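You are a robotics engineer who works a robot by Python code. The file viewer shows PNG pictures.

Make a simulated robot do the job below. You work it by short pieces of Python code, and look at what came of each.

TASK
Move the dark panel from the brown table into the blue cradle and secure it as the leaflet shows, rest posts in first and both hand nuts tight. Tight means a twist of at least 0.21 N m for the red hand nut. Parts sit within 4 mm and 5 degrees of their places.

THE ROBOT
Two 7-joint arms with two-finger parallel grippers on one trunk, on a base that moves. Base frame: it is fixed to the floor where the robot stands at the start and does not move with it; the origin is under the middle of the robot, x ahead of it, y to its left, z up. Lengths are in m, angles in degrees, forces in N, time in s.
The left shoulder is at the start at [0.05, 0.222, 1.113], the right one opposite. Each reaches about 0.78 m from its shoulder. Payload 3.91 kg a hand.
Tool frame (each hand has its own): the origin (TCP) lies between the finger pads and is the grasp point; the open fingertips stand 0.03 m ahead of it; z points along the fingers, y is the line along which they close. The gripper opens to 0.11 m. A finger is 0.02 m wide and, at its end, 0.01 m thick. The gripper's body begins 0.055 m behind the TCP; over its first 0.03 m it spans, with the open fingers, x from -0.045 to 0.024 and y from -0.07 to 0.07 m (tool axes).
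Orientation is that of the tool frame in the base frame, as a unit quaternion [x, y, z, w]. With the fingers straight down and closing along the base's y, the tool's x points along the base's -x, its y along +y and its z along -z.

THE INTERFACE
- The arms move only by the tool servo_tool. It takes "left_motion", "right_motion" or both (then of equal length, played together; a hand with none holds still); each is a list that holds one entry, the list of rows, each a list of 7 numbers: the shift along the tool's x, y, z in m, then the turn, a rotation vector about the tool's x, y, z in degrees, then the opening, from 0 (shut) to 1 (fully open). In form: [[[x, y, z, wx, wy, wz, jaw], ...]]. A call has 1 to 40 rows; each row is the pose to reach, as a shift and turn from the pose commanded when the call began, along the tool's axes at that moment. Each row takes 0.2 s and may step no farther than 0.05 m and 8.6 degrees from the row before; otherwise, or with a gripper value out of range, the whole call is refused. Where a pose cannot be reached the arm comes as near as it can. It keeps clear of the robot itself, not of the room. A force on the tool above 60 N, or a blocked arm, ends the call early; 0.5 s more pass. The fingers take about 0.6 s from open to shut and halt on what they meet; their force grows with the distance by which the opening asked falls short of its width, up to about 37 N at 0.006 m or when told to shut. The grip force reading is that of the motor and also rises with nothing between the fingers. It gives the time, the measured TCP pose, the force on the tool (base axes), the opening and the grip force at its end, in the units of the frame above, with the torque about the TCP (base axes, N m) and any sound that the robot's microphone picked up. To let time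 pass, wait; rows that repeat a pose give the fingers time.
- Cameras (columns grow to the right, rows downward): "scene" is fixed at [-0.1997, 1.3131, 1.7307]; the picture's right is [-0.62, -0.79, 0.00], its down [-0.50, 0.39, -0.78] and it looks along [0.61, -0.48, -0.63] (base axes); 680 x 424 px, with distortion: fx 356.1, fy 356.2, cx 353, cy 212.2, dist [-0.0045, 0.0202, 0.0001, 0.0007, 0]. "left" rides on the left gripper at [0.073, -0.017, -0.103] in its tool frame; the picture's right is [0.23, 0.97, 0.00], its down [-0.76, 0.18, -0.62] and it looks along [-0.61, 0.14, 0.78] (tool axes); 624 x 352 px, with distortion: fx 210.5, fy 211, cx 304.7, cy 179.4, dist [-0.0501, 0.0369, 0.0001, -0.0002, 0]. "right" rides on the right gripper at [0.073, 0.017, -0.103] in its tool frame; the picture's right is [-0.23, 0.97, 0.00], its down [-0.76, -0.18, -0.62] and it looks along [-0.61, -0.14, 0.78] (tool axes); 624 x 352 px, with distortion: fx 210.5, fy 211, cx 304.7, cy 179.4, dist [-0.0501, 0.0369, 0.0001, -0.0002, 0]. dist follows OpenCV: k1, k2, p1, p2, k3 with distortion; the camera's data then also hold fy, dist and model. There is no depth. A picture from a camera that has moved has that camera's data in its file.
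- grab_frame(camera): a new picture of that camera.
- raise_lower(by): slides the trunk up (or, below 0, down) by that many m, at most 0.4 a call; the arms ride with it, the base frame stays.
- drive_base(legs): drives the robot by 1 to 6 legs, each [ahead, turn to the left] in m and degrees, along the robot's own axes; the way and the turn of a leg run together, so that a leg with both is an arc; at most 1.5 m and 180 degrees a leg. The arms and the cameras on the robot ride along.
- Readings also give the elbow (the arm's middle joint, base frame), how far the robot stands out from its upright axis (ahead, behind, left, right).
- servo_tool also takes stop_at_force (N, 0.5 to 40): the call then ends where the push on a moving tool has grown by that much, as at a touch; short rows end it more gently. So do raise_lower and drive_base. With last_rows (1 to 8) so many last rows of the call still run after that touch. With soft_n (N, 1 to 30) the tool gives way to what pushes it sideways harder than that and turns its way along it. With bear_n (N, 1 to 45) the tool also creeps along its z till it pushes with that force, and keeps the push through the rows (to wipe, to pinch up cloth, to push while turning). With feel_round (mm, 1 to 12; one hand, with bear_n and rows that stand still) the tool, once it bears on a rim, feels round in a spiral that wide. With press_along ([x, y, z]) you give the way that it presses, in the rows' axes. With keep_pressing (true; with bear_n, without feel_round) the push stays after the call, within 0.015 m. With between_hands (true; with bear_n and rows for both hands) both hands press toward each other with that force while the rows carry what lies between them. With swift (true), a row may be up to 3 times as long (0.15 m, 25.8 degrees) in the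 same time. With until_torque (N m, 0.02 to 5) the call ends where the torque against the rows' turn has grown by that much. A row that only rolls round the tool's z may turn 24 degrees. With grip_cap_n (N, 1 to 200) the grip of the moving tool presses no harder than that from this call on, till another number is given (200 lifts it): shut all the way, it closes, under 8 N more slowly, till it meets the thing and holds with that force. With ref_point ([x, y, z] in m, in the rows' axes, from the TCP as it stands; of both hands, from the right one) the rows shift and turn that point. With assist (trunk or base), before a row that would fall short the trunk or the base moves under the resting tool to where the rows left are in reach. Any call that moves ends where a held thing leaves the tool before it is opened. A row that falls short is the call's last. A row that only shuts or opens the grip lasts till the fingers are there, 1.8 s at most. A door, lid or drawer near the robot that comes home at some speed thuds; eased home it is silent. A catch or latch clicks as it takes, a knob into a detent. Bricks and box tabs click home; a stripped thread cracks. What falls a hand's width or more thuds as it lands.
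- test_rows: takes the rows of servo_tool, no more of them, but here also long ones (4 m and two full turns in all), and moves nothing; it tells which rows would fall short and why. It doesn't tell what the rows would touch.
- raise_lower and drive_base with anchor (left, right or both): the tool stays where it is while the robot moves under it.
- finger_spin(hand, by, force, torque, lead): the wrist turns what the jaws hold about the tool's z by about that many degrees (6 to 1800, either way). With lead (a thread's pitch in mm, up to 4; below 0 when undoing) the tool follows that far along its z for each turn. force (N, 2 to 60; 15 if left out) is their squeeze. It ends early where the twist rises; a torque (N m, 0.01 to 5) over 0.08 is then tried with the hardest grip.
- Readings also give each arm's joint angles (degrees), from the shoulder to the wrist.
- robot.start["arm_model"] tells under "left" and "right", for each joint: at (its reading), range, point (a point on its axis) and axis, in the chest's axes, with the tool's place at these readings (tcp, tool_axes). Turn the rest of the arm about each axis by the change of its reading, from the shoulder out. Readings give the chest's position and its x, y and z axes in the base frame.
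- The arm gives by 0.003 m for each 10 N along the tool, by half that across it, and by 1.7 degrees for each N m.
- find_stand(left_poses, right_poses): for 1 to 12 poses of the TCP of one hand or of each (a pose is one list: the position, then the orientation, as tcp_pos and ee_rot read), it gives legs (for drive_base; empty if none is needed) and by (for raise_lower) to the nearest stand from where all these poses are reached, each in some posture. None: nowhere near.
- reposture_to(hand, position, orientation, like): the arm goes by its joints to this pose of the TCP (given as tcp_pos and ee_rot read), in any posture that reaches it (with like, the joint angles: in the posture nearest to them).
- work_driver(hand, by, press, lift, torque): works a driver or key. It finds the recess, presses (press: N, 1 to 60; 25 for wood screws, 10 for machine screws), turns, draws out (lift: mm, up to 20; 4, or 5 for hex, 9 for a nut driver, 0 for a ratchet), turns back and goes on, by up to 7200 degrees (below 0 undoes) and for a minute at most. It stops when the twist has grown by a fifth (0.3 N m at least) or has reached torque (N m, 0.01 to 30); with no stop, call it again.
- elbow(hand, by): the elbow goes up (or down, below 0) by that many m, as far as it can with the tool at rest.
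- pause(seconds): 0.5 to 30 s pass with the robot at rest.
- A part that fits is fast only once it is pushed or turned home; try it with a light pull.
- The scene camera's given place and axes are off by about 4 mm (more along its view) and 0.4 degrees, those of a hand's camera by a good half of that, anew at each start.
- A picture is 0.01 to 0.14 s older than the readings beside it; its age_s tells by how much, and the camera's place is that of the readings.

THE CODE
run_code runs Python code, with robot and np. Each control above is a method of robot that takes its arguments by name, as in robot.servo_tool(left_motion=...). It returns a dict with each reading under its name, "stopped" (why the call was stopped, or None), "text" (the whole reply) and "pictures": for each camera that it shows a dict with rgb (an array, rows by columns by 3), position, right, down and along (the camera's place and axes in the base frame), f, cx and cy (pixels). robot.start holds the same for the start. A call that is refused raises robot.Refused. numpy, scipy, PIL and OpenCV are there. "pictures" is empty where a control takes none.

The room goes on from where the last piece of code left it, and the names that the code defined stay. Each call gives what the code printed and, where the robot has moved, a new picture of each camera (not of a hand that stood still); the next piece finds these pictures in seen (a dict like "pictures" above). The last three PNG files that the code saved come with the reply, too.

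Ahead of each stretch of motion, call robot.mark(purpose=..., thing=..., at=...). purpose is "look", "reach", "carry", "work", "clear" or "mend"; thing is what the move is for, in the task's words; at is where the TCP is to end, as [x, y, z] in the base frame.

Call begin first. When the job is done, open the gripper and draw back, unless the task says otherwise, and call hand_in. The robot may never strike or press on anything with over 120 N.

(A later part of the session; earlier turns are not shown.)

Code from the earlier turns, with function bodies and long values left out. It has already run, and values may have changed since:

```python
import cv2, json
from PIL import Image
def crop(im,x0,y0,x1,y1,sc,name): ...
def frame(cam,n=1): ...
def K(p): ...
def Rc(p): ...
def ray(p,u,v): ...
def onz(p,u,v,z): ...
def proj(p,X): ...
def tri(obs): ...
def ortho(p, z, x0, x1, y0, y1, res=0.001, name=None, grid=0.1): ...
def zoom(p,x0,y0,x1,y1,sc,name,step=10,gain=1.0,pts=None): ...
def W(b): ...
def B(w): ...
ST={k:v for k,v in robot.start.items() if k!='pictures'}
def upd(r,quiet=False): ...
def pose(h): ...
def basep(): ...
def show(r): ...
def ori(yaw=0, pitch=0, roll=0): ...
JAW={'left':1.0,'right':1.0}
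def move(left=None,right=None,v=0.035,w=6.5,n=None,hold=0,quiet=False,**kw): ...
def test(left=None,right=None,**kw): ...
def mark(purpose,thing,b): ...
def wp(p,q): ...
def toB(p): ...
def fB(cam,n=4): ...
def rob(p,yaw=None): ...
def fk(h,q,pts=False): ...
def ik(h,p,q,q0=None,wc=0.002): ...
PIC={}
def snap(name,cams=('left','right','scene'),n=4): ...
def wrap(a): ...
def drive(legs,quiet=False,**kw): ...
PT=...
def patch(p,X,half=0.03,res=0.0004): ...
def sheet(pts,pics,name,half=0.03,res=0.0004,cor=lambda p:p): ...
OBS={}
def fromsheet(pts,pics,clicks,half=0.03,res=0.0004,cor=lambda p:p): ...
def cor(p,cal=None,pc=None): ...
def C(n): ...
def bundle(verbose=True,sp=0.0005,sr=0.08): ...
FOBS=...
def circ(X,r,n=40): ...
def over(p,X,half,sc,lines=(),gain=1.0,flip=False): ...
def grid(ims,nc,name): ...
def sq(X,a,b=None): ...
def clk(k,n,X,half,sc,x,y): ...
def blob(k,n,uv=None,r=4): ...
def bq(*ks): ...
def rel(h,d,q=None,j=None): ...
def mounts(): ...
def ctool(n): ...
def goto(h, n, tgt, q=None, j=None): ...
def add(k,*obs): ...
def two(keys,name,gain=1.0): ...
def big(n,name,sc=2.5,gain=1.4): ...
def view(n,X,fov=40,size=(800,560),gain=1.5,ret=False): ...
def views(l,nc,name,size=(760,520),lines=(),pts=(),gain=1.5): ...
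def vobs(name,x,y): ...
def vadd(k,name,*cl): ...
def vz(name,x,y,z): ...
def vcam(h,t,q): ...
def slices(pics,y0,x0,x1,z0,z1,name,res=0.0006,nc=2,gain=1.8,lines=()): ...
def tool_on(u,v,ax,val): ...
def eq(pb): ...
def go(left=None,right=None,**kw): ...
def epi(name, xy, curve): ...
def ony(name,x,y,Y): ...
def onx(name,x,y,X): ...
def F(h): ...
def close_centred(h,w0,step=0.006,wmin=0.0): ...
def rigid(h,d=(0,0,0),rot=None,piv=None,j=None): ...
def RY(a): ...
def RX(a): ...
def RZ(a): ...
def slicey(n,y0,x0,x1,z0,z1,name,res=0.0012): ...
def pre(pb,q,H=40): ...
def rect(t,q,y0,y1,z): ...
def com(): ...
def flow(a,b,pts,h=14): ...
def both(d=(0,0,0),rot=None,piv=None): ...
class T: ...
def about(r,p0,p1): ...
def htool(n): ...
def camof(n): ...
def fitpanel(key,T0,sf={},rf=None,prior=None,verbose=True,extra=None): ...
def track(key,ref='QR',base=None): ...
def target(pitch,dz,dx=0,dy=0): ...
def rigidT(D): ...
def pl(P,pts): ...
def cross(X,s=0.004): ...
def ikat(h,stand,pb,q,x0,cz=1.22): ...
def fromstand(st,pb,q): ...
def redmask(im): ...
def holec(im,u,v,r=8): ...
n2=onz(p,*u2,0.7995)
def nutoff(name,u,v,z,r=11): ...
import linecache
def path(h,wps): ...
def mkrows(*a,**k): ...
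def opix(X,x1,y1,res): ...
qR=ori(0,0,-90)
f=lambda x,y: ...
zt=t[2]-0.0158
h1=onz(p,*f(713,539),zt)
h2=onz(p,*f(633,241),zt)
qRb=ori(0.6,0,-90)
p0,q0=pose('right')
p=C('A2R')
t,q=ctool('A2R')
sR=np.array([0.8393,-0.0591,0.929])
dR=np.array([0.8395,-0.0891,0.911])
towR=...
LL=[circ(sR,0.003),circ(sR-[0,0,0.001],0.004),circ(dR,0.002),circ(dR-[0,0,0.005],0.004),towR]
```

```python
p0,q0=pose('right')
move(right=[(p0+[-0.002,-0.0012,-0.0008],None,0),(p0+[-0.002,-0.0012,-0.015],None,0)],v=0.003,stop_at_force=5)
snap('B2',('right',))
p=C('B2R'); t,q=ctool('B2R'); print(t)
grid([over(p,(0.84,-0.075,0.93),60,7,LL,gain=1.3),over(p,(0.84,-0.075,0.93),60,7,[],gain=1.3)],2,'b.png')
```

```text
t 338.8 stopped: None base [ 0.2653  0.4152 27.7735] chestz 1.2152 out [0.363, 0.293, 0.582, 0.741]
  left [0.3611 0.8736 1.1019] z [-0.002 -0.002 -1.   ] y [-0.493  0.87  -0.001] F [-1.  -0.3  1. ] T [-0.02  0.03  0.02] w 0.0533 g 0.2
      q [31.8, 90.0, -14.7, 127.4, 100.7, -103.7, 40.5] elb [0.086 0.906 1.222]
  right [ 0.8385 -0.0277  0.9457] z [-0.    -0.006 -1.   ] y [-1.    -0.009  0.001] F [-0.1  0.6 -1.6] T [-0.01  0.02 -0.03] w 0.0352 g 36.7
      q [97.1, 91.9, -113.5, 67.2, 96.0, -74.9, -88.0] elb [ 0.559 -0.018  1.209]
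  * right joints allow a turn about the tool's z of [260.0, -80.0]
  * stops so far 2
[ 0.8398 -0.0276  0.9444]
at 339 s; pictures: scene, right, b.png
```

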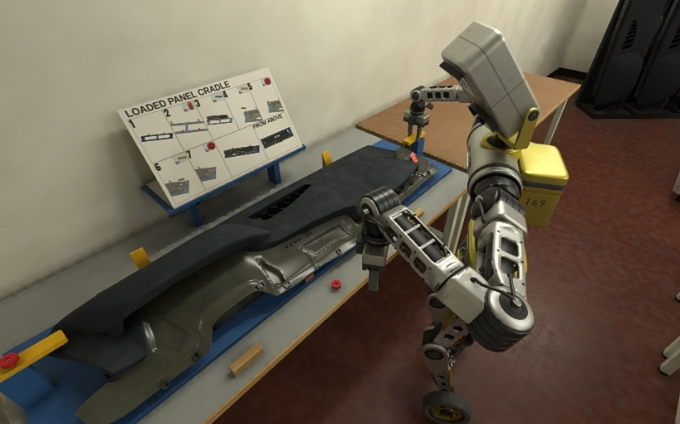

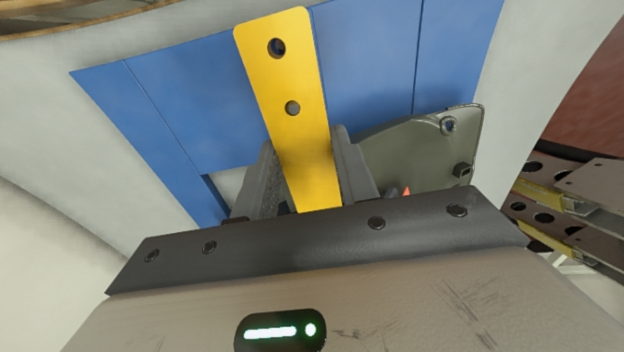

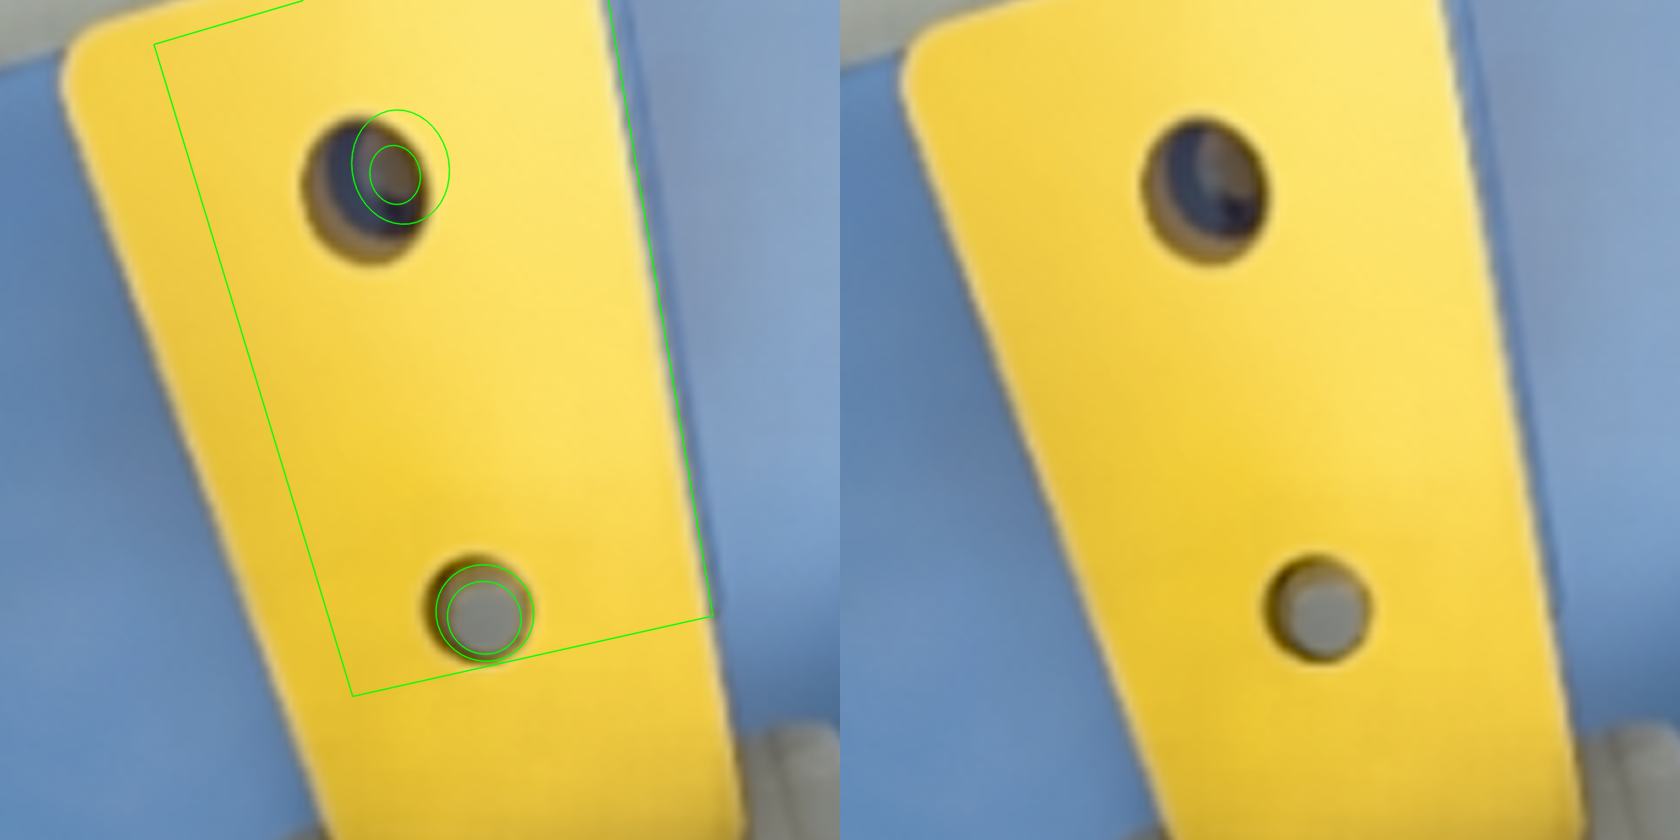

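```python
p0,q0=pose('right')
move(right=[(p0+[-0.0005,0.0002,-0.004],None,0),(p0+[-0.0005,0.0002,-0.023],None,0)],v=0.004,stop_at_force=7)
snap('C2',('right',))
p=C('C2R'); t,q=ctool('C2R'); print(t)
grid([over(p,(0.84,-0.075,0.91),70,6,LL,gain=1.3),over(p,(0.84,-0.075,0.91),70,6,[],gain=1.3)],2,'b.png')
```

```text
t 340.7 stopped: stopped in row 7 (right hand): the force on the tool changed by as much as was asked; the commanded pose now lies on the row's line, as far along as the tool got base [ 0.2652  0.4153 27.7735] chestz 1.2151 out [0.362, 0.293, 0.582, 0.74]
  left [0.3609 0.8738 1.1019] z [-0.002 -0.002 -1.   ] y [-0.493  0.87  -0.001] F [0.3 0.7 0.2] T [ 0.02 -0.01  0.01] w 0.0533 g 0.0
      q [31.8, 90.0, -14.6, 127.4, 100.7, -103.7, 40.5] elb [0.086 0.906 1.222]
  right [ 0.8385 -0.0271  0.9309] z [-0.    -0.006 -1.   ] y [-1.    -0.009  0.001] F [-0.9  0.3  0.1] T [-0.06 -0.02  0.  ] w 0.0352 g 37.4
      q [94.8, 91.2, -114.9, 66.8, 97.7, -71.7, -88.2] elb [ 0.566 -0.017  1.208]
  * right joints allow a turn about the tool's z of [260.0, -80.0]
  * stops so far 2
  * stopped in row 7 (right hand) the force on the tool changed by as much as was asked; the commanded pose now lies on the row's line, as far along as the tool got
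[ 0.8384 -0.0278  0.929 ]
at 341 s; pictures: scene, right, b.png
```

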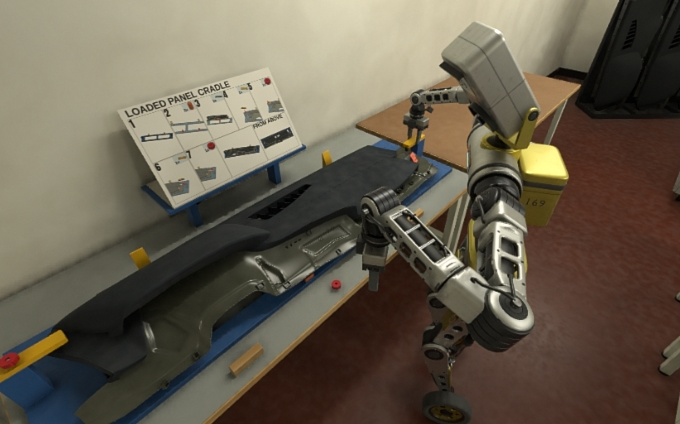

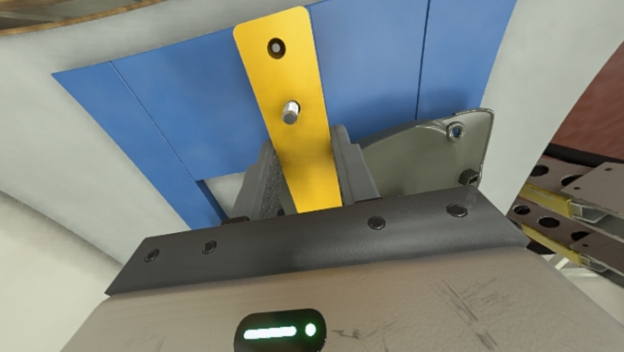

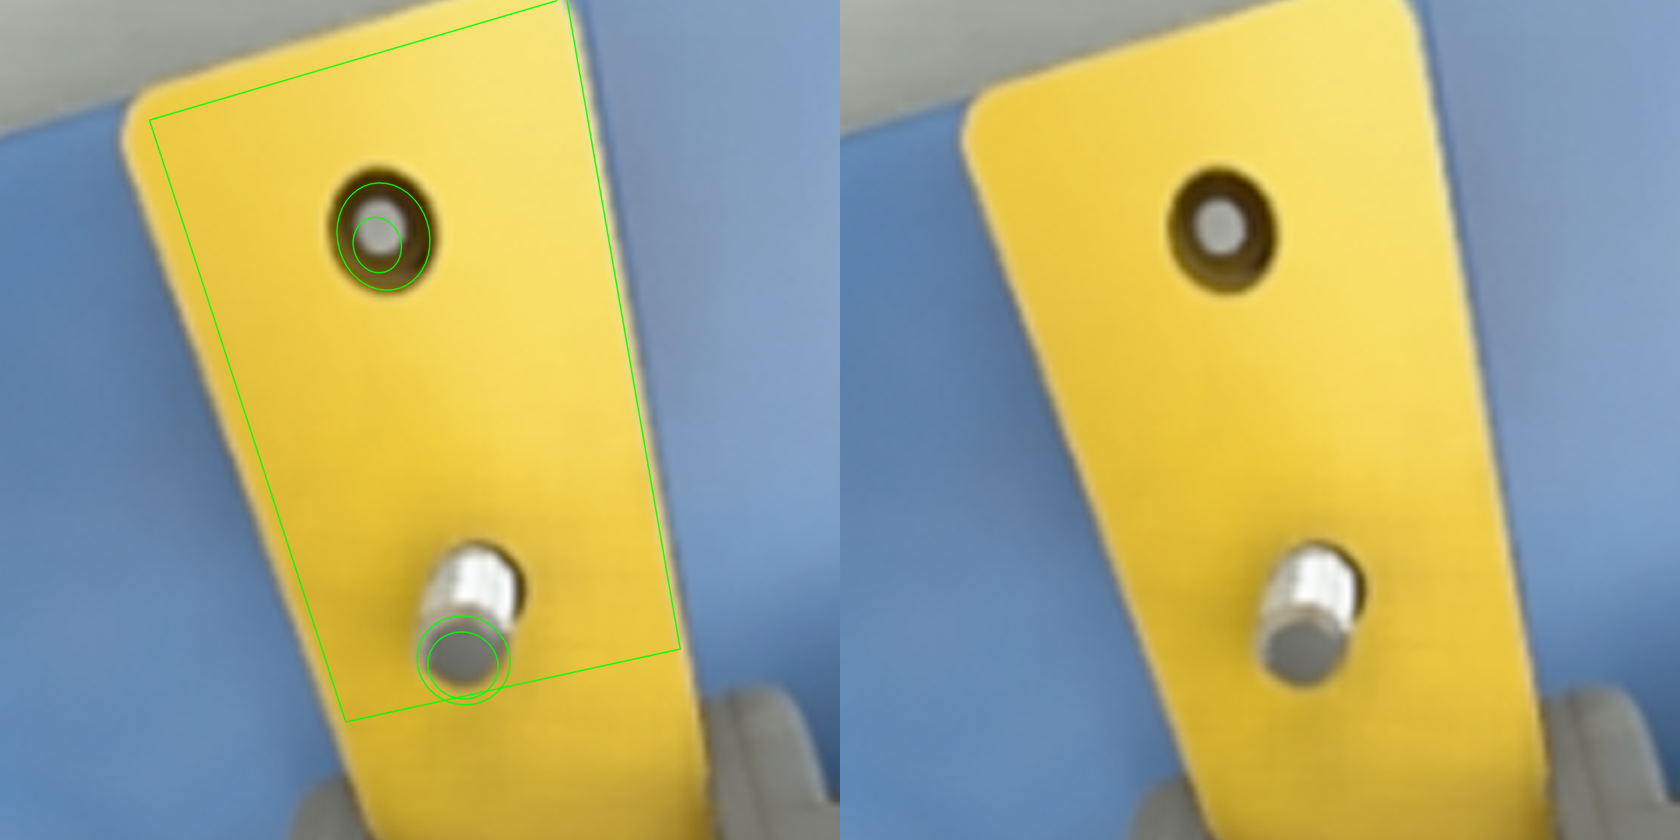

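```python
p0,q0=pose('right'); sR=np.array([0.8392,-0.0595,0.929])
mark('clear','right clamp bar',p0+[0,0,0.06])
move(right=[(p0,None,0.5)],n=1,quiet=True)
move(right=[(p0+[0,0,0.025],None,0.5),(p0+[-0.008,0.008,0.06],None,0.5)],v=0.025,quiet=True)
snap('D2',('right',))
mark('reach','red hand nut',(0.579,0.788,0.815))
go(right=[((0.77,0.08,1.02),qR,0.5),((0.70,0.28,1.015),qR,0.5),((0.66,0.50,0.985),ori(0,0,-84),0.5),((0.652,0.68,0.96),ori(0,0,-77),0.5)],v=0.04,quiet=True)
drive([(0,12.5)])
Image.fromarray(cv2.resize(PIC['D2R']['rgb'],None,fx=2,fy=2,interpolation=cv2.INTER_CUBIC)).save('b.png')
```

```text
t 348.4 stopped: None base [ 0.2644  0.4138 39.8668] chestz 1.2164 out [0.493, 0.293, 0.582, 0.333]
  left [0.2637 0.8833 1.1039] z [-0.003 -0.003 -1.   ] y [-0.666  0.746 -0.   ] F [1.8 0.2 0.4] T [ 0.01 -0.   -0.02] w 0.0533 g 0.1
      q [31.7, 89.9, -14.6, 127.3, 100.6, -103.7, 40.4] elb [-0.016  0.857  1.222]
  right [0.6092 0.6784 0.9752] z [ 0.024 -0.058 -0.998] y [-0.999  0.026 -0.025] F [-0.4 -0.9  0.5] T [ 0.01 -0.01 -0.01] w 0.0553 g 0.0
      q [91.5, 13.4, -101.5, 88.6, 91.9, -82.5, 26.3] elb [0.705 0.423 1.221]
  * stops so far 3, the hardest at 72 N
at 348 s; hardest force stop 72 N; pictures: scene, right, left, b.png
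```

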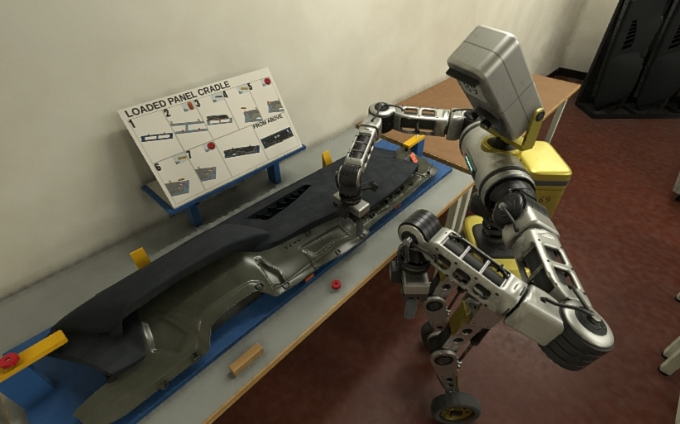

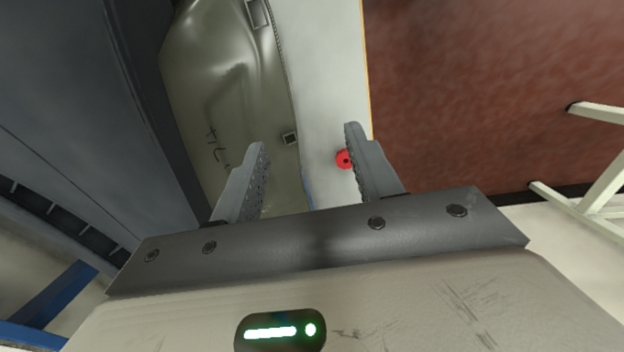

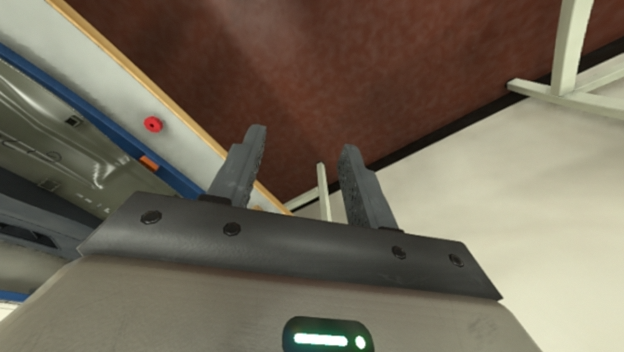

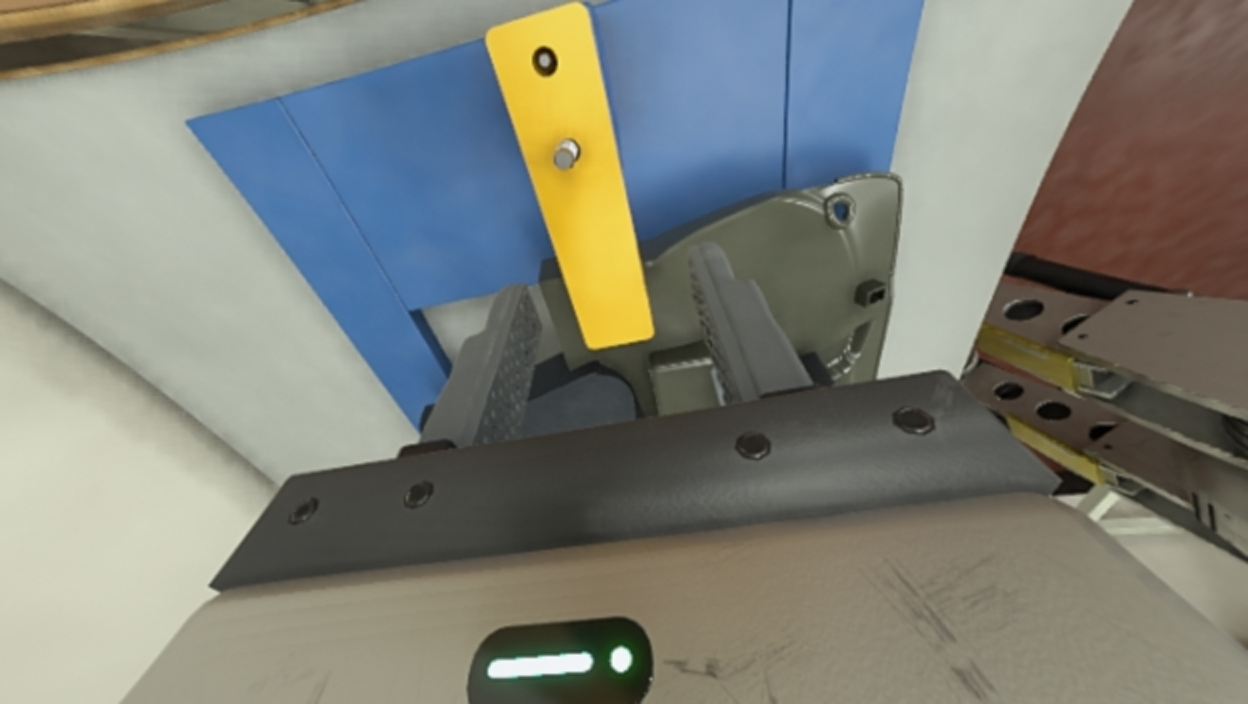

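```python
snap('E2',('left','right','scene'),n=6)
a=PIC['z2S']['rgb']; b=PIC['E2S']['rgb']
dd=np.clip(np.abs(a.astype(int)-b.astype(int))*4,0,255).astype(np.uint8)
up=lambda im:cv2.resize(im[120:424,0:480],None,fx=2.6,fy=2.6,interpolation=cv2.INTER_CUBIC)
Image.fromarray(np.vstack([up((255*(b/255.)**0.7).astype(np.uint8)),up(dd)])).save('b.png')
Image.fromarray(cv2.resize(PIC['E2R']['rgb'],None,fx=2,fy=2,interpolation=cv2.INTER_CUBIC)).save('c.png')
print(ST['text'][-900:])
```

```text
0.916, 1.1039]
left_ee_rot: [-0.438, 0.899, -0.001, -0.002]
left_contact_force: [1.7, 0.5, 0.4]
left_wrist_torque: [0.01, 0.0, -0.02]
left_gripper_width: 0.0533
left_grip_force: 0.1
left_joint angles: [31.7, 89.9, -14.6, 127.3, 100.6, -103.7, 40.4]
left_elbow: [-0.1676, 0.8403, 1.2218]
right_tcp_pos: [0.4794, 0.7756, 0.9752]
right_ee_rot: [0.758, -0.651, 0.03, 0.009]
right_contact_force: [-0.2, -1.0, 0.5]
right_wrist_torque: [0.01, -0.01, -0.01]
right_gripper_width: 0.0553
right_grip_force: 0.0
right_joint angles: [91.5, 13.4, -101.5, 88.6, 91.9, -82.5, 26.3]
right_elbow: [0.619, 0.5414, 1.2209]
trunk travel left (down, up): [-0.458, 0.025]
robot x, y, heading: [0.1866, 0.4545, 50.1]
stands out: [0.493, 0.293, 0.582, 0.333]
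chest position: [0.1869, 0.4541, 1.2164]
chest axes: [[0.6419, 0.7668, 0.0001], [-0.7668, 0.6419, -0.0002], [-0.0002, 0.0, 1.0]]
stops so far: 3, the hardest at 72 N
at 348 s; pictures: b.png, c.png
```

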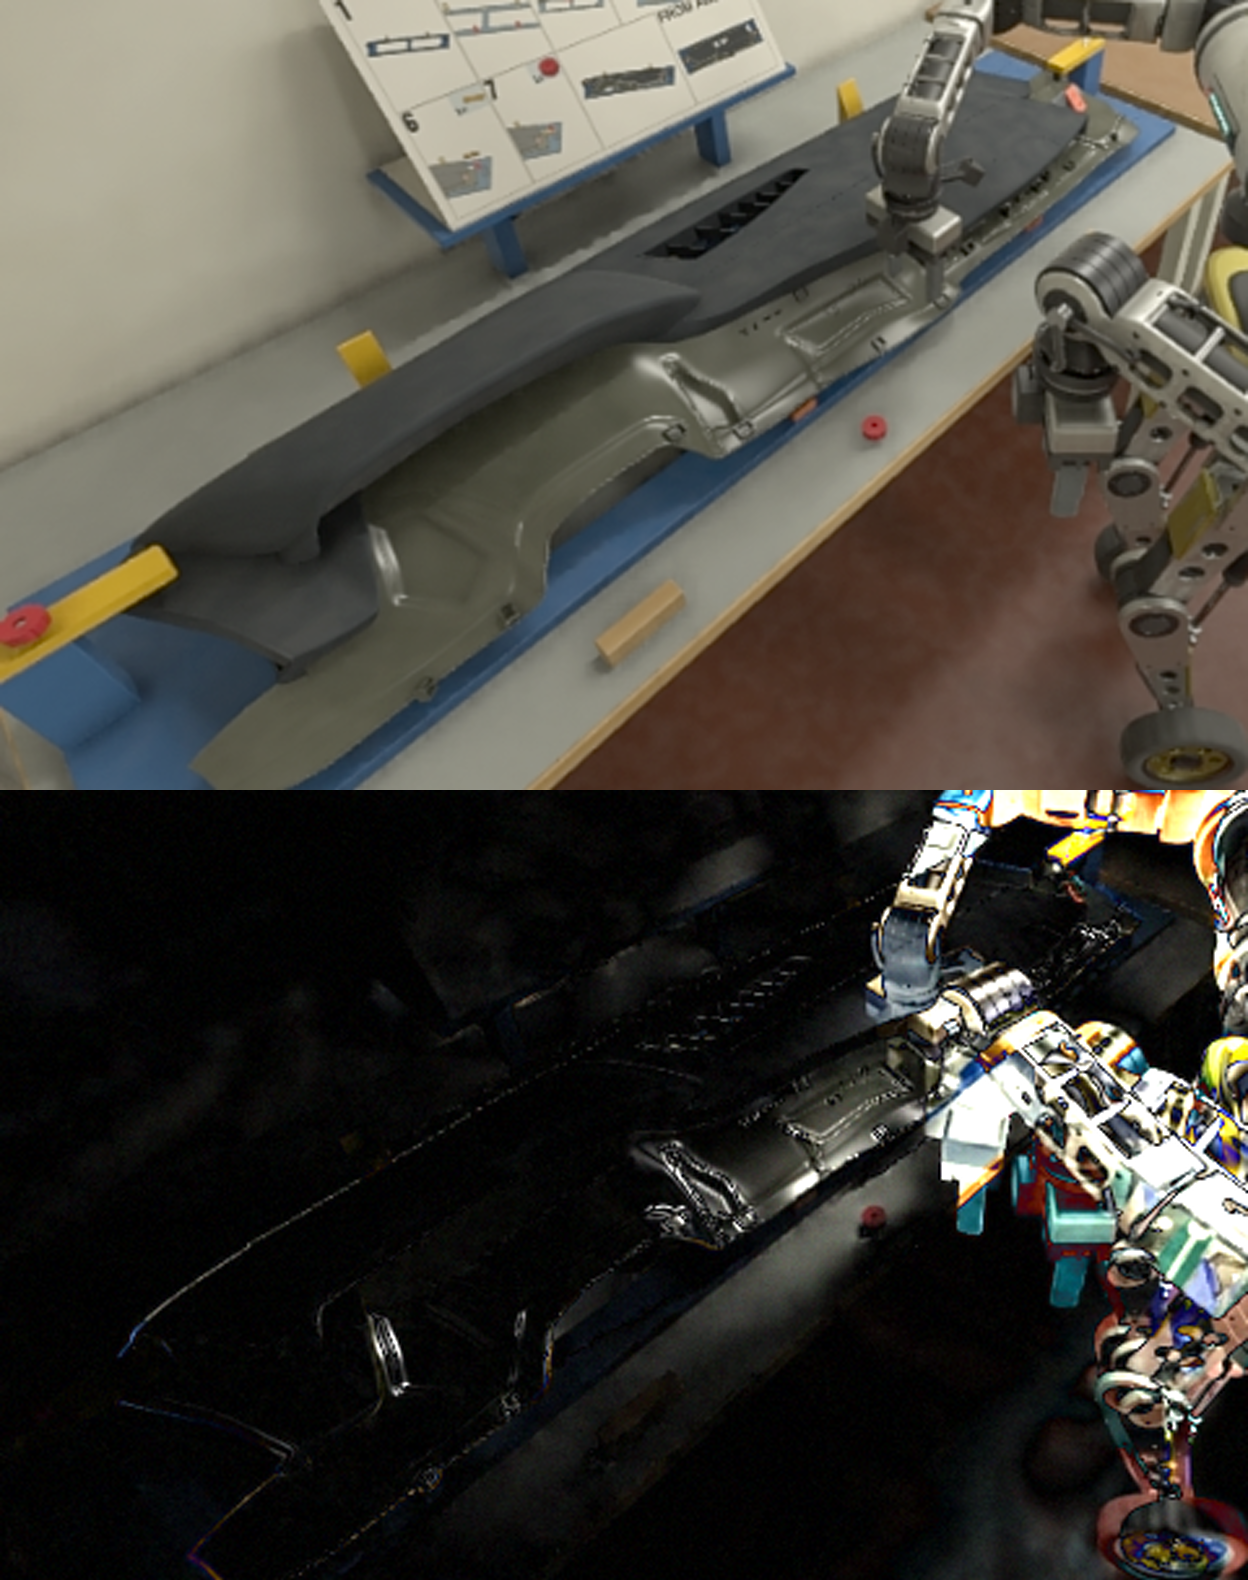

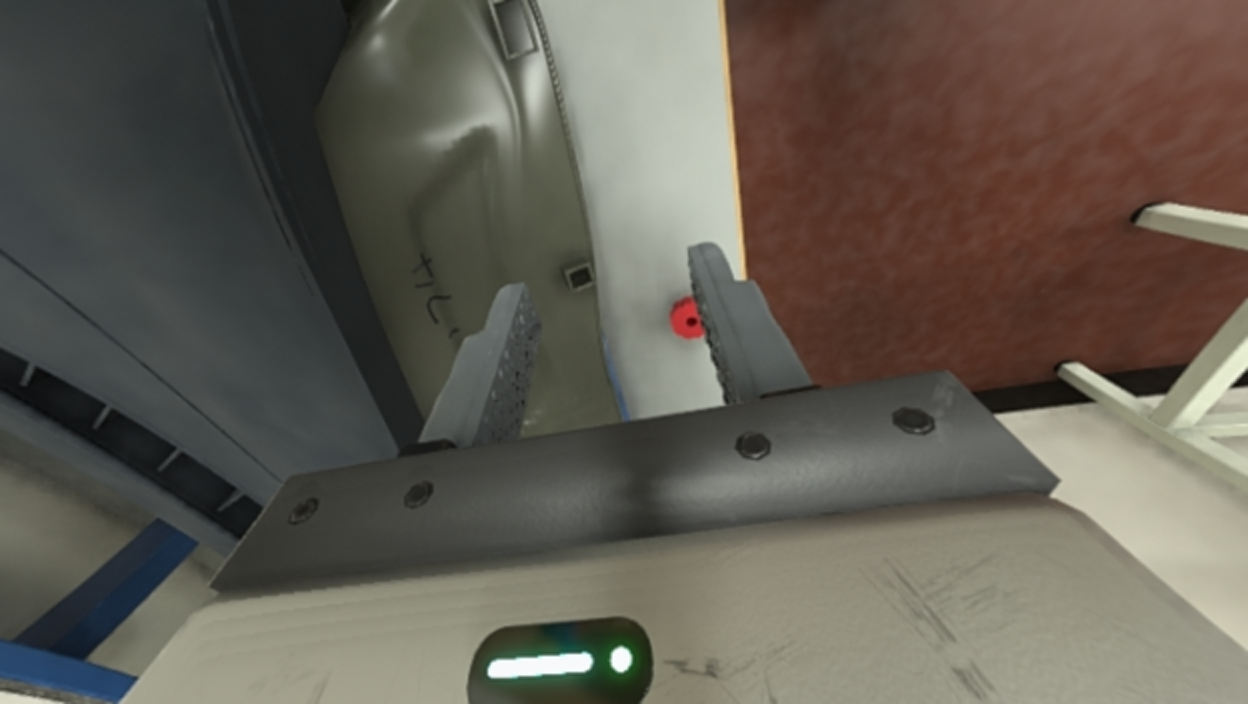

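```python
def pshift(a,b,u,v,r=10):
    A_=cv2.cvtColor(a,cv2.COLOR_RGB2GRAY).astype(np.float32); B_=cv2.cvtColor(b,cv2.COLOR_RGB2GRAY).astype(np.float32)
    A_=np.log(A_+10); B_=np.log(B_+10); A_-=cv2.GaussianBlur(A_,(0,0),4); B_-=cv2.GaussianBlur(B_,(0,0),4)
    w=np.array([[1,0,u-r],[0,1,v-r]],np.float32)
    try: cc,w=cv2.findTransformECC(A_[v-r:v+r+1,u-r:u+r+1],B_,w,cv2.MOTION_TRANSLATION,(3,200,1e-6),None,3)
    except Exception as e: return np.array([np.nan]*2),0
    return np.array([w[0,2]-(u-r),w[1,2]-(v-r)]),cc
S_=C('E2S')
for ref in('v2S','z2S'):
  print(ref)
  for nm,u,v,z,r in[('left tip',78,412,0.86,8),('left crease',150,345,0.89,9),('clip',196,356,0.86,7),('clip2',163,385,0.86,7),('mid',270,275,0.88,14),('box',306,254,0.88,9),('vent',282,200,0.93,14),('tag',414,159,0.915,5),('right end',432,170,0.86,7),('nutL',12,360,0.95,9),('woodblock',245,360,0.8,14),('guide',140,256,0.9,7)]:
    d,cc=pshift(PIC[ref]['rgb'],PIC['E2S']['rgb'],u,v,r)
    if cc: print('  ',nm,d.round(2),round(cc,3),((onz(S_,u+d[0],v+d[1],z)-onz(S_,u,v,z))*1000).round(1))
# earlier changes (placing -> left clamp tight)
for ref in('YS','ZS','a2S','c2S'):
  print(ref,'-> v2S')
  for nm,u,v,z,r in[('left tip',78,412,0.86,8),('left crease',150,345,0.89,9),('mid',270,275,0.88,14),('vent',282,200,0.93,14),('right end',432,170,0.86,7)]:
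    d,cc=pshift(PIC[ref]['rgb'],PIC['v2S']['rgb'],u,v,r)
    if cc>0.9: print('  ',nm,d.round(2),round(cc,3),((onz(S_,u+d[0],v+d[1],z)-onz(S_,u,v,z))*1000).round(1))
```

```text
v2S
   left tip [-1.38  0.5 ] 0.97 [1.2 2.3 0. ]
   left crease [-1.09  0.59] 0.993 [0.5 2.5 0. ]
   clip [-1.27 -0.11] 0.904 [ 2.7  2.  -0. ]
   clip2 [-1.3   0.29] 0.947 [1.7 2.4 0. ]
   mid [-0.72  0.32] 0.976 [0.6 2.3 0. ]
   box [-0.64  0.42] 0.978 [0.2 2.7 0. ]
   vent [-0.41  0.27] 0.954 [-0.1  2.   0. ]
   tag [-0.06  0.47] 0.985 [-2.   3.5  0. ]
   right end [-0.07  0.29] 0.963 [-1.1  2.3  0. ]
   nutL [ 0.05 -0.04] 0.99 [ 0.  -0.1  0. ]
   woodblock [ 0.15 -0.  ] 0.986 [-0.3 -0.3  0. ]
   guide [0.11 0.36] 0.984 [-1.8  0.5  0. ]
z2S
   left tip [-1.38  0.5 ] 0.966 [1.2 2.3 0. ]
   left crease [-1.11  0.57] 0.993 [0.6 2.5 0. ]
   clip [-1.28 -0.13] 0.901 [2.8 2.  0. ]
   clip2 [-1.3  0.3] 0.948 [1.6 2.4 0. ]
   mid [-0.7   0.33] 0.975 [0.6 2.2 0. ]
   box [-0.63  0.43] 0.985 [0.1 2.7 0. ]
   vent [-0.38  0.3 ] 0.951 [-0.4  2.1  0. ]
   tag [0.04 0.37] 0.987 [-1.9  2.5  0. ]
   right end [-0.11  0.32] 0.97 [-1.   2.6  0. ]
   nutL [ 0.02 -0.05] 0.99 [ 0.1 -0.1 -0. ]
   woodblock [0.14 0.02] 0.986 [-0.3 -0.2  0. ]
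   guide [0.07 0.33] 0.984 [-1.6  0.5 -0. ]
YS -> v2S
   left tip [-0.    0.04] 0.976 [-0.1  0.   0. ]
   left crease [-0.09  0.19] 0.995 [-0.4  0.4  0. ]
   mid [-0.1  0.3] 0.988 [-0.7  1.   0. ]
   vent [-0.16  0.1 ] 0.941 [-0.   0.8  0. ]
ZS -> v2S
   left tip [0.08 0.01] 0.983 [-0.1 -0.1  0. ]
   left crease [ 0.01 -0.02] 0.996 [ 0. -0.  0.]
   mid [-0.05  0.01] 0.994 [ 0.1  0.1 -0. ]
   vent [-0.09 -0.12] 0.978 [ 0.8 -0.2  0. ]
a2S -> v2S
   left tip [0.09 0.02] 0.982 [-0.2 -0.1  0. ]
   left crease [0.   0.01] 0.997 [-0. -0.  0.]
   mid [-0.13 -0.14] 0.944 [ 0.7 -0.1  0. ]
   vent [-0.04 -0.02] 0.988 [0.2 0.  0. ]
c2S -> v2S
   left tip [-0.06  0.05] 0.937 [0.  0.1 0. ]
at 348 s; pictures: none, as the robot has not moved
```

```python
pinR=PT['pinR']; pinL=PT['pinL']
keys=list(PIC.keys()); i0=keys.index('XL')
for nm,pin in(('R',pinR),('L',pinL)):
  c=[]
  for k in keys[i0:]:
    p=C(k); uv=proj(p,pin)[0]; h,w=p['rgb'].shape[:2]
    if k[-1]!='S' and 5<uv[0]<w-5 and 5<uv[1]<300: c.append((k,round(float(np.linalg.norm(p['position']-pin)),3),uv.round().tolist(),p['position'].round(2).tolist()))
  print(nm,c)
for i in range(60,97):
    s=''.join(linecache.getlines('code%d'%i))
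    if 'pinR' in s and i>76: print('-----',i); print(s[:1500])
```

```text
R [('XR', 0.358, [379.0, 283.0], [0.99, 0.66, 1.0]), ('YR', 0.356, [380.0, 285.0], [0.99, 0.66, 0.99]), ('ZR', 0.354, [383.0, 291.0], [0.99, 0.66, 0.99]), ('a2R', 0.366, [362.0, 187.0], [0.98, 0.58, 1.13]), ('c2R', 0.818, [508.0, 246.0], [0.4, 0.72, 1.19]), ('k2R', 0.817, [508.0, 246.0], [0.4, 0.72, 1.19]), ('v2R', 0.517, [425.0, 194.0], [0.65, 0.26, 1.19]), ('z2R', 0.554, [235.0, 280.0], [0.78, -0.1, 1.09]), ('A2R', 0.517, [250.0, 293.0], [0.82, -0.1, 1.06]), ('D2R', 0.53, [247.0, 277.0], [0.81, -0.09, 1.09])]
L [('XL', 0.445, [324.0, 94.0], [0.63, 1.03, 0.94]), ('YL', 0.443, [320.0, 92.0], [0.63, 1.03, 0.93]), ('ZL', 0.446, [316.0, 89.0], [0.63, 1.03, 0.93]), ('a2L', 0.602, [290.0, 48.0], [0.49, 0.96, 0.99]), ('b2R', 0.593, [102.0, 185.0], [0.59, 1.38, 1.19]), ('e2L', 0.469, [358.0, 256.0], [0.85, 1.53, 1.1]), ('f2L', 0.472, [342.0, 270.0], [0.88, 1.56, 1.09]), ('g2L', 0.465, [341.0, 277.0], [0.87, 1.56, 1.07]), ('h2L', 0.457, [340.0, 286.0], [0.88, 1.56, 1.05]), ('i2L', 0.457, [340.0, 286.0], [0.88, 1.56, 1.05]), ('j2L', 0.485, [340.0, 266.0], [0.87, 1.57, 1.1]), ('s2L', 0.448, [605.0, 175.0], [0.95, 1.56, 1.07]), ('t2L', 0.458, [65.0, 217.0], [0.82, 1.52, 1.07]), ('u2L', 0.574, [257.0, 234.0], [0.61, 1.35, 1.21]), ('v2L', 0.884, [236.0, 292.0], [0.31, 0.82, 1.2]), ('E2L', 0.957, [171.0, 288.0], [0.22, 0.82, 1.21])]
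at 348 s; pictures: none, as the robot has not moved
```

```python
pb=PT['pinRb']
views([('a2R',pb+[0,0,0.005],12),('v2R',pb+[0,0,0.005],12),('b2R',PT['pinLb'],12),('E2S',pb,6)],2,'b.png',size=(760,560),gain=2.0)
def near(X,ks,n=3,vm=200):
    c=[]
    for k in ks:
        p=C(k); uv=proj(p,X)[0]; h,w=p['rgb'].shape[:2]
        if k[-1]!='S' and 5<uv[0]<w-5 and 5<uv[1]<vm: c.append((round(float(np.linalg.norm(p['position']-X)),3),k))
    return sorted(c)[:n]
print(near(PT['P_hR'],keys[:i0],8),near(PT['P_hL'],keys[:i0],8),near(pb,keys[:i0],8))
print({k:[o[0] for o in v] for k,v in FOBS.items() if k in('P_hR','P_hL','pinR','pinL','pinRb','pinLb')} if isinstance(FOBS,dict) else type(FOBS))
```

```text
[(0.46, 'wL'), (0.47, 'sR'), (0.479, 'OR'), (0.556, 'zR'), (0.559, 'BR'), (0.559, 'CR'), (0.559, 'DR'), (0.56, 'tR')] [(0.43, 'CL'), (0.431, 'AL'), (0.431, 'BL'), (0.433, 'JL'), (0.434, 'HL'), (0.436, 'KL'), (0.438, 'LL'), (0.438, 'ML')] [(0.425, 'SR'), (0.438, 'TR'), (0.539, 'QR'), (0.665, 'nR'), (0.83, 'nL')]
<class 'list'>
at 348 s; pictures: b.png
```

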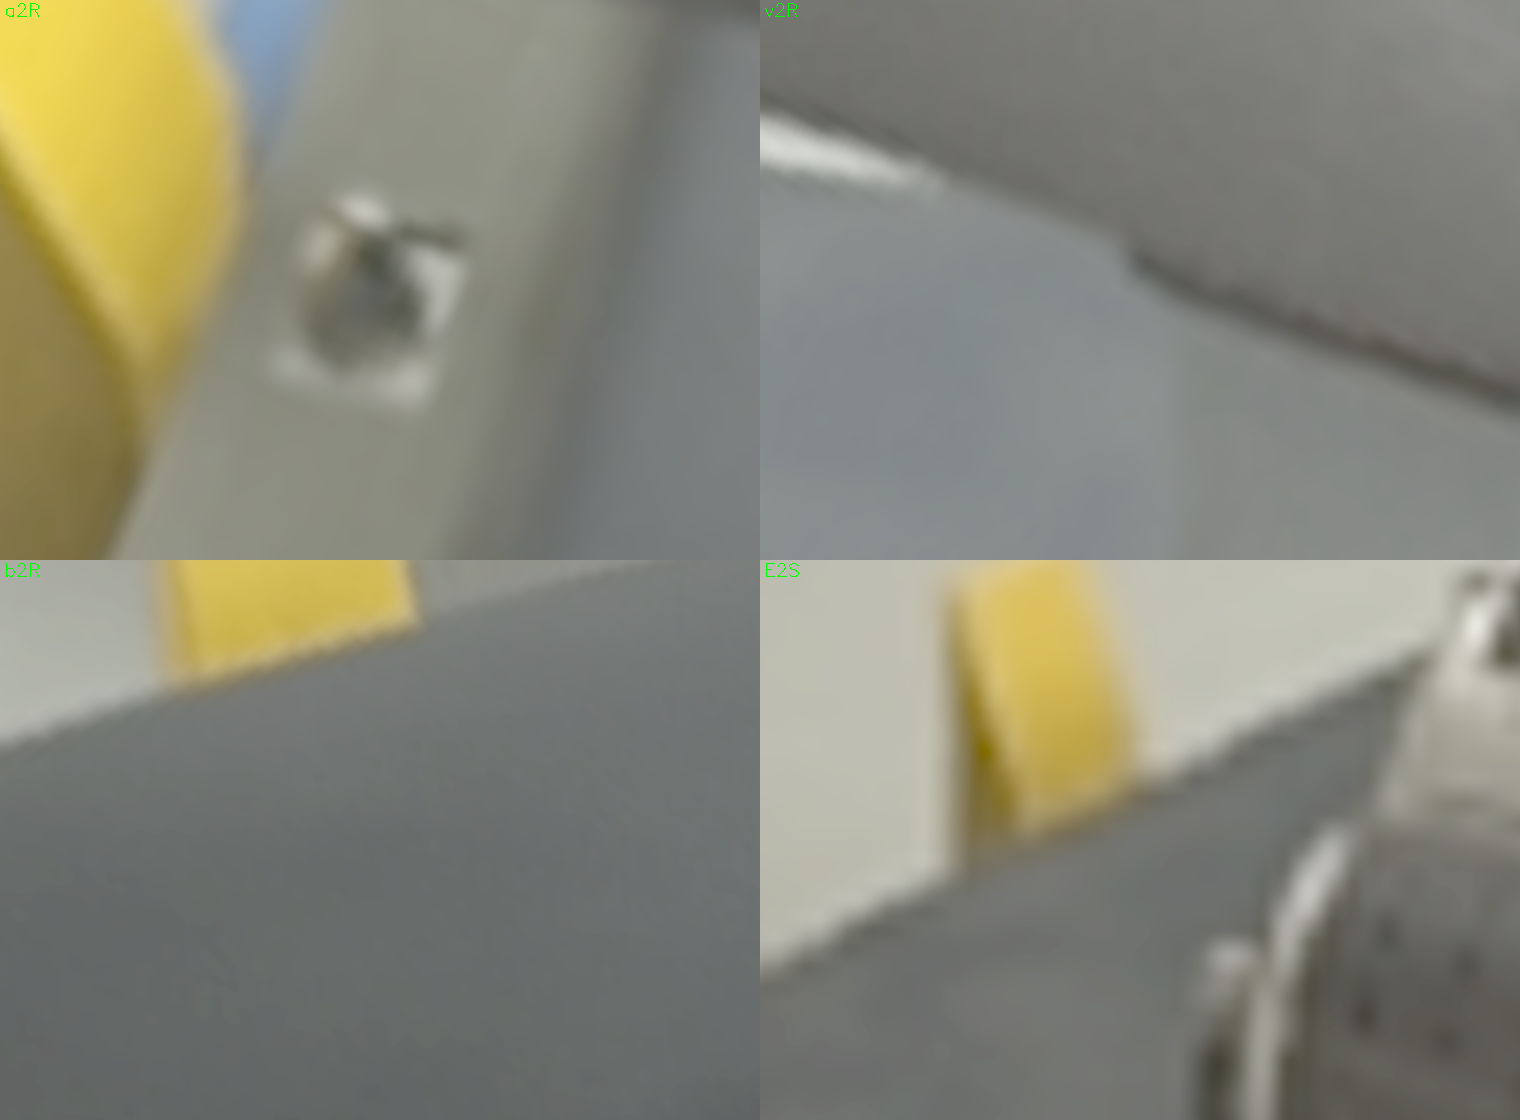

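```python
def orth(k,X,half=0.025,res=0.0001,gain=1.8):
    im=ortho(C(k),X[2],X[0]-half,X[0]+half,X[1]-half,X[1]+half,res,None,0)
    im=np.ascontiguousarray((255*(im/255.)**(1/gain)).astype(np.uint8))[:int(2*half/res),:int(2*half/res)].copy()
    n=im.shape[0]
    for i in range(0,n,50):
        for j in range(0,n,50): cv2.drawMarker(im,(i,j),(0,255,0),cv2.MARKER_CROSS,3,1)
    cv2.putText(im,k,(5,15),0,0.5,(0,255,0),1); return im
print(near(PT['pinLb'],keys[:i0],6))
kl=[k for _,k in near(PT['pinLb'],keys[:i0],2)]
grid([orth('a2R',pb+[0,0,0.002]),orth('sR',PT['P_hR']),orth('wL',PT['P_hR']),orth('CL',PT['P_hL']),orth('AL',PT['P_hL']),orth('sL',PT['P_hL']),orth('nR',pb),orth(kl[0],PT['pinLb']),orth(kl[1],PT['pinLb'])],3,'b.png')
print([o for o in FOBS if o[0] in('P_hL','P_hR','pinLb','pinRb')][:20] if len(FOBS) and isinstance(FOBS[0][0],str) else FOBS[:2])
print({k:[o[0] for o in v] for k,v in OBS.items()} if isinstance(OBS,dict) else OBS[:3])
```

```text
[(0.453, 'WL'), (0.459, 'VL'), (0.5, 'UL'), (0.562, 'TL'), (0.592, 'RR'), (0.603, 'kL')]
[]
Traceback (most recent call last):
  File "code127", line 12, in <module>
    print({k:[o[0] for o in v] for k,v in OBS.items()} if isinstance(OBS,dict) else OBS[:3])
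              ~^^^
IndexError: invalid index to scalar variable.
at 348 s; pictures: b.png
```

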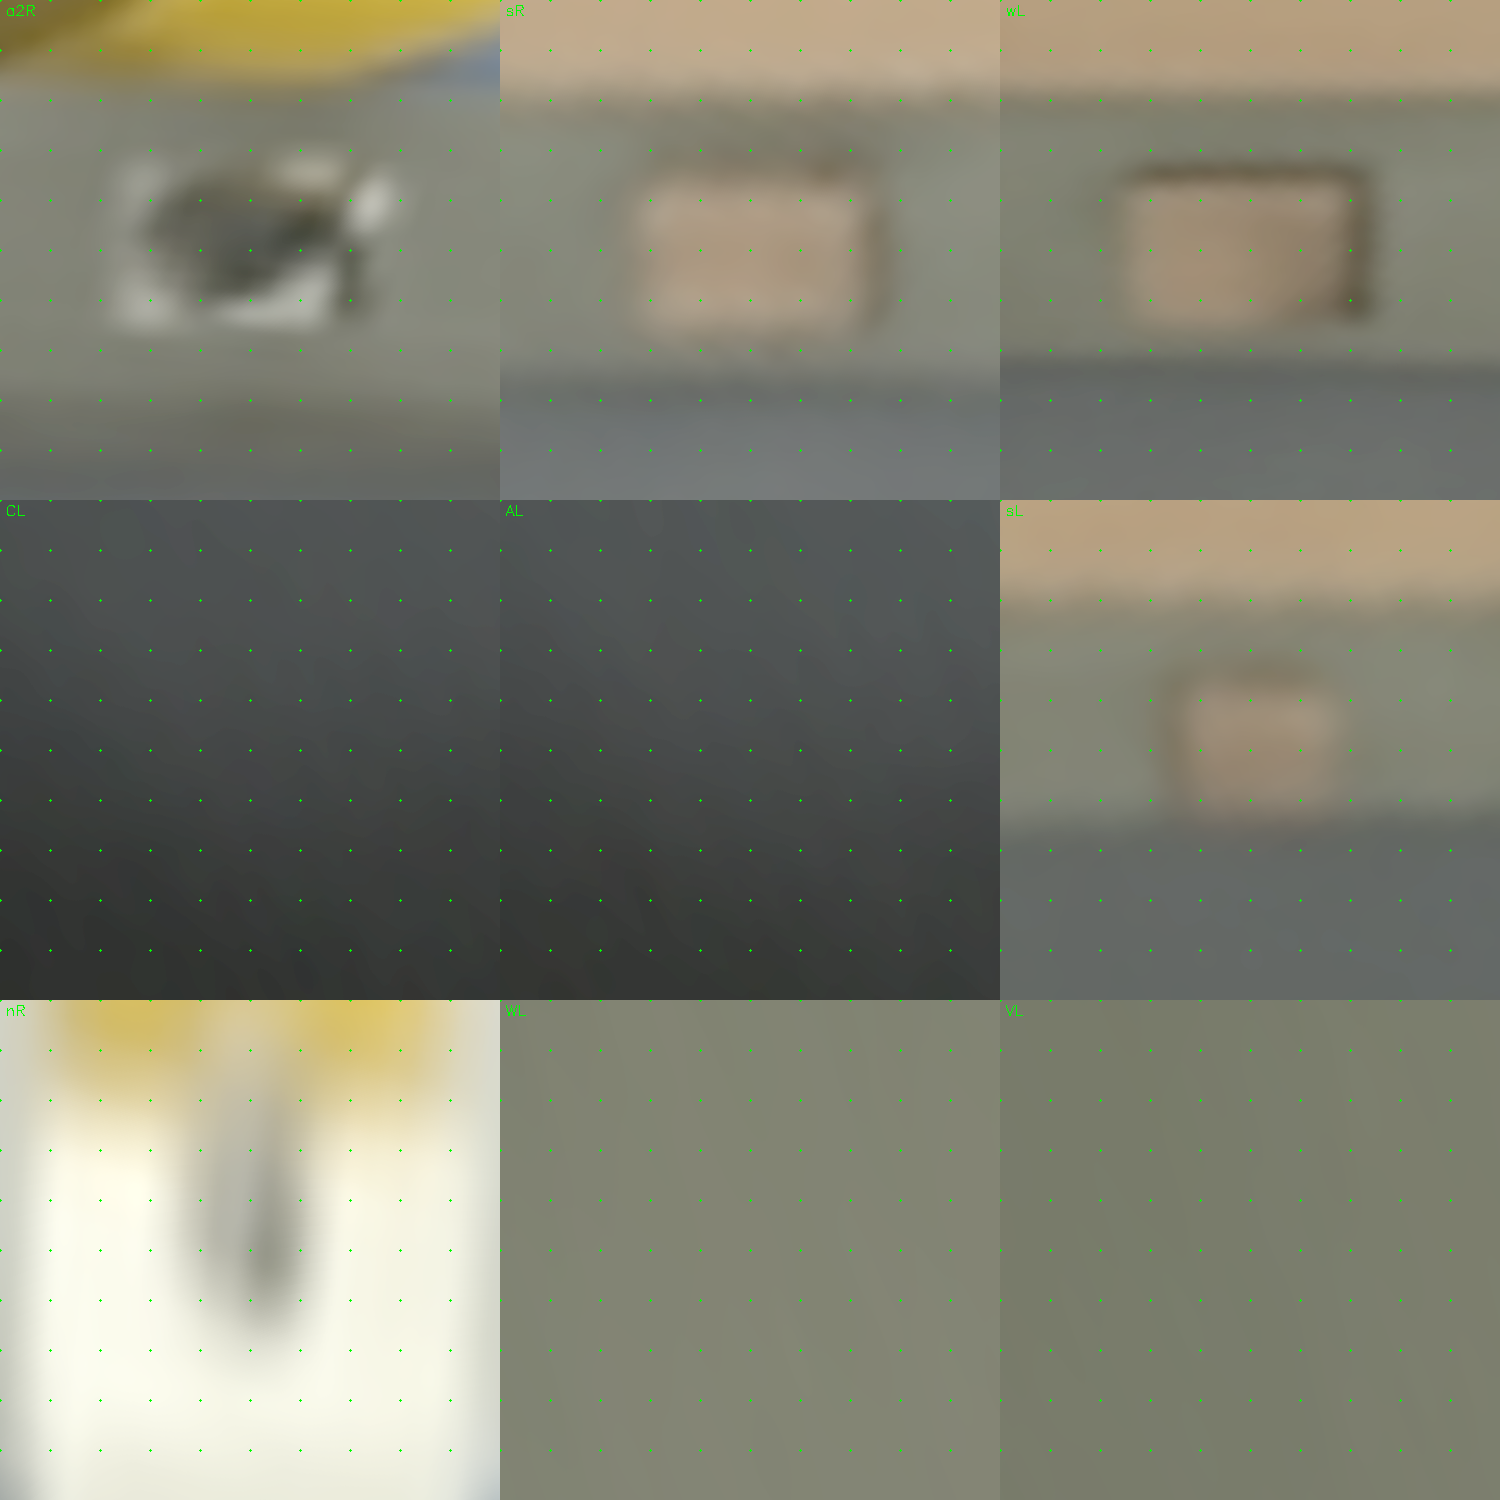

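```python
JAW['right']=0.5
mark('reach','red hand nut',(0.579,0.788,0.815))
go(right=[((0.583,0.745,0.93),qR,0.48),((0.578,0.788,0.866),qR,0.46)],v=0.025)
snap('F2',('right','left'))
p=C('F2R'); t,q=ctool('F2R')
uv=proj(p,n2)[0]; X,t=nutoff('F2R',*uv,0.7995,8)
Image.fromarray(cv2.resize(PIC['F2R']['rgb'],None,fx=2,fy=2,interpolation=cv2.INTER_CUBIC)).save('b.png')
views([('F2L',(0.61,0.78,0.86),32)],1,'c.png',size=(900,700))
```

```text
t 350.6 stopped: None base [ 0.2645  0.4137 39.8829] chestz 1.2164 out [0.537, 0.293, 0.582, 0.293]
  left [0.2638 0.8831 1.1039] z [-0.003 -0.003 -1.   ] y [-0.666  0.746 -0.   ] F [ 0.  -0.3  0.5] T [-0.   -0.01 -0.01] w 0.0533 g 0.0
      q [31.7, 89.9, -14.6, 127.3, 100.6, -103.8, 40.4] elb [-0.017  0.857  1.221]
  right [0.5763 0.7896 0.8637] z [ 0.001 -0.002 -1.   ] y [-1.     0.004 -0.001] F [-0.3 -0.   0.2] T [ 0.01 -0.02  0.01] w 0.0523 g 0.1
      q [75.2, -11.9, -102.7, 46.4, 85.8, -73.3, 10.6] elb [0.607 0.515 1.137]
  * right joints allow a turn about the tool's z of [160.0, -180.0]
  * stops so far 3, the hardest at 72 N
uv [302.   123.37] X [0.578  0.7866 0.7995] tool [0.5764 0.7882 0.8628] off [ 0.0017 -0.0016 -0.0633] in tool [ 0.0014 -0.0017  0.0633]
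at 351 s; pictures: scene, right, b.png, c.png
```

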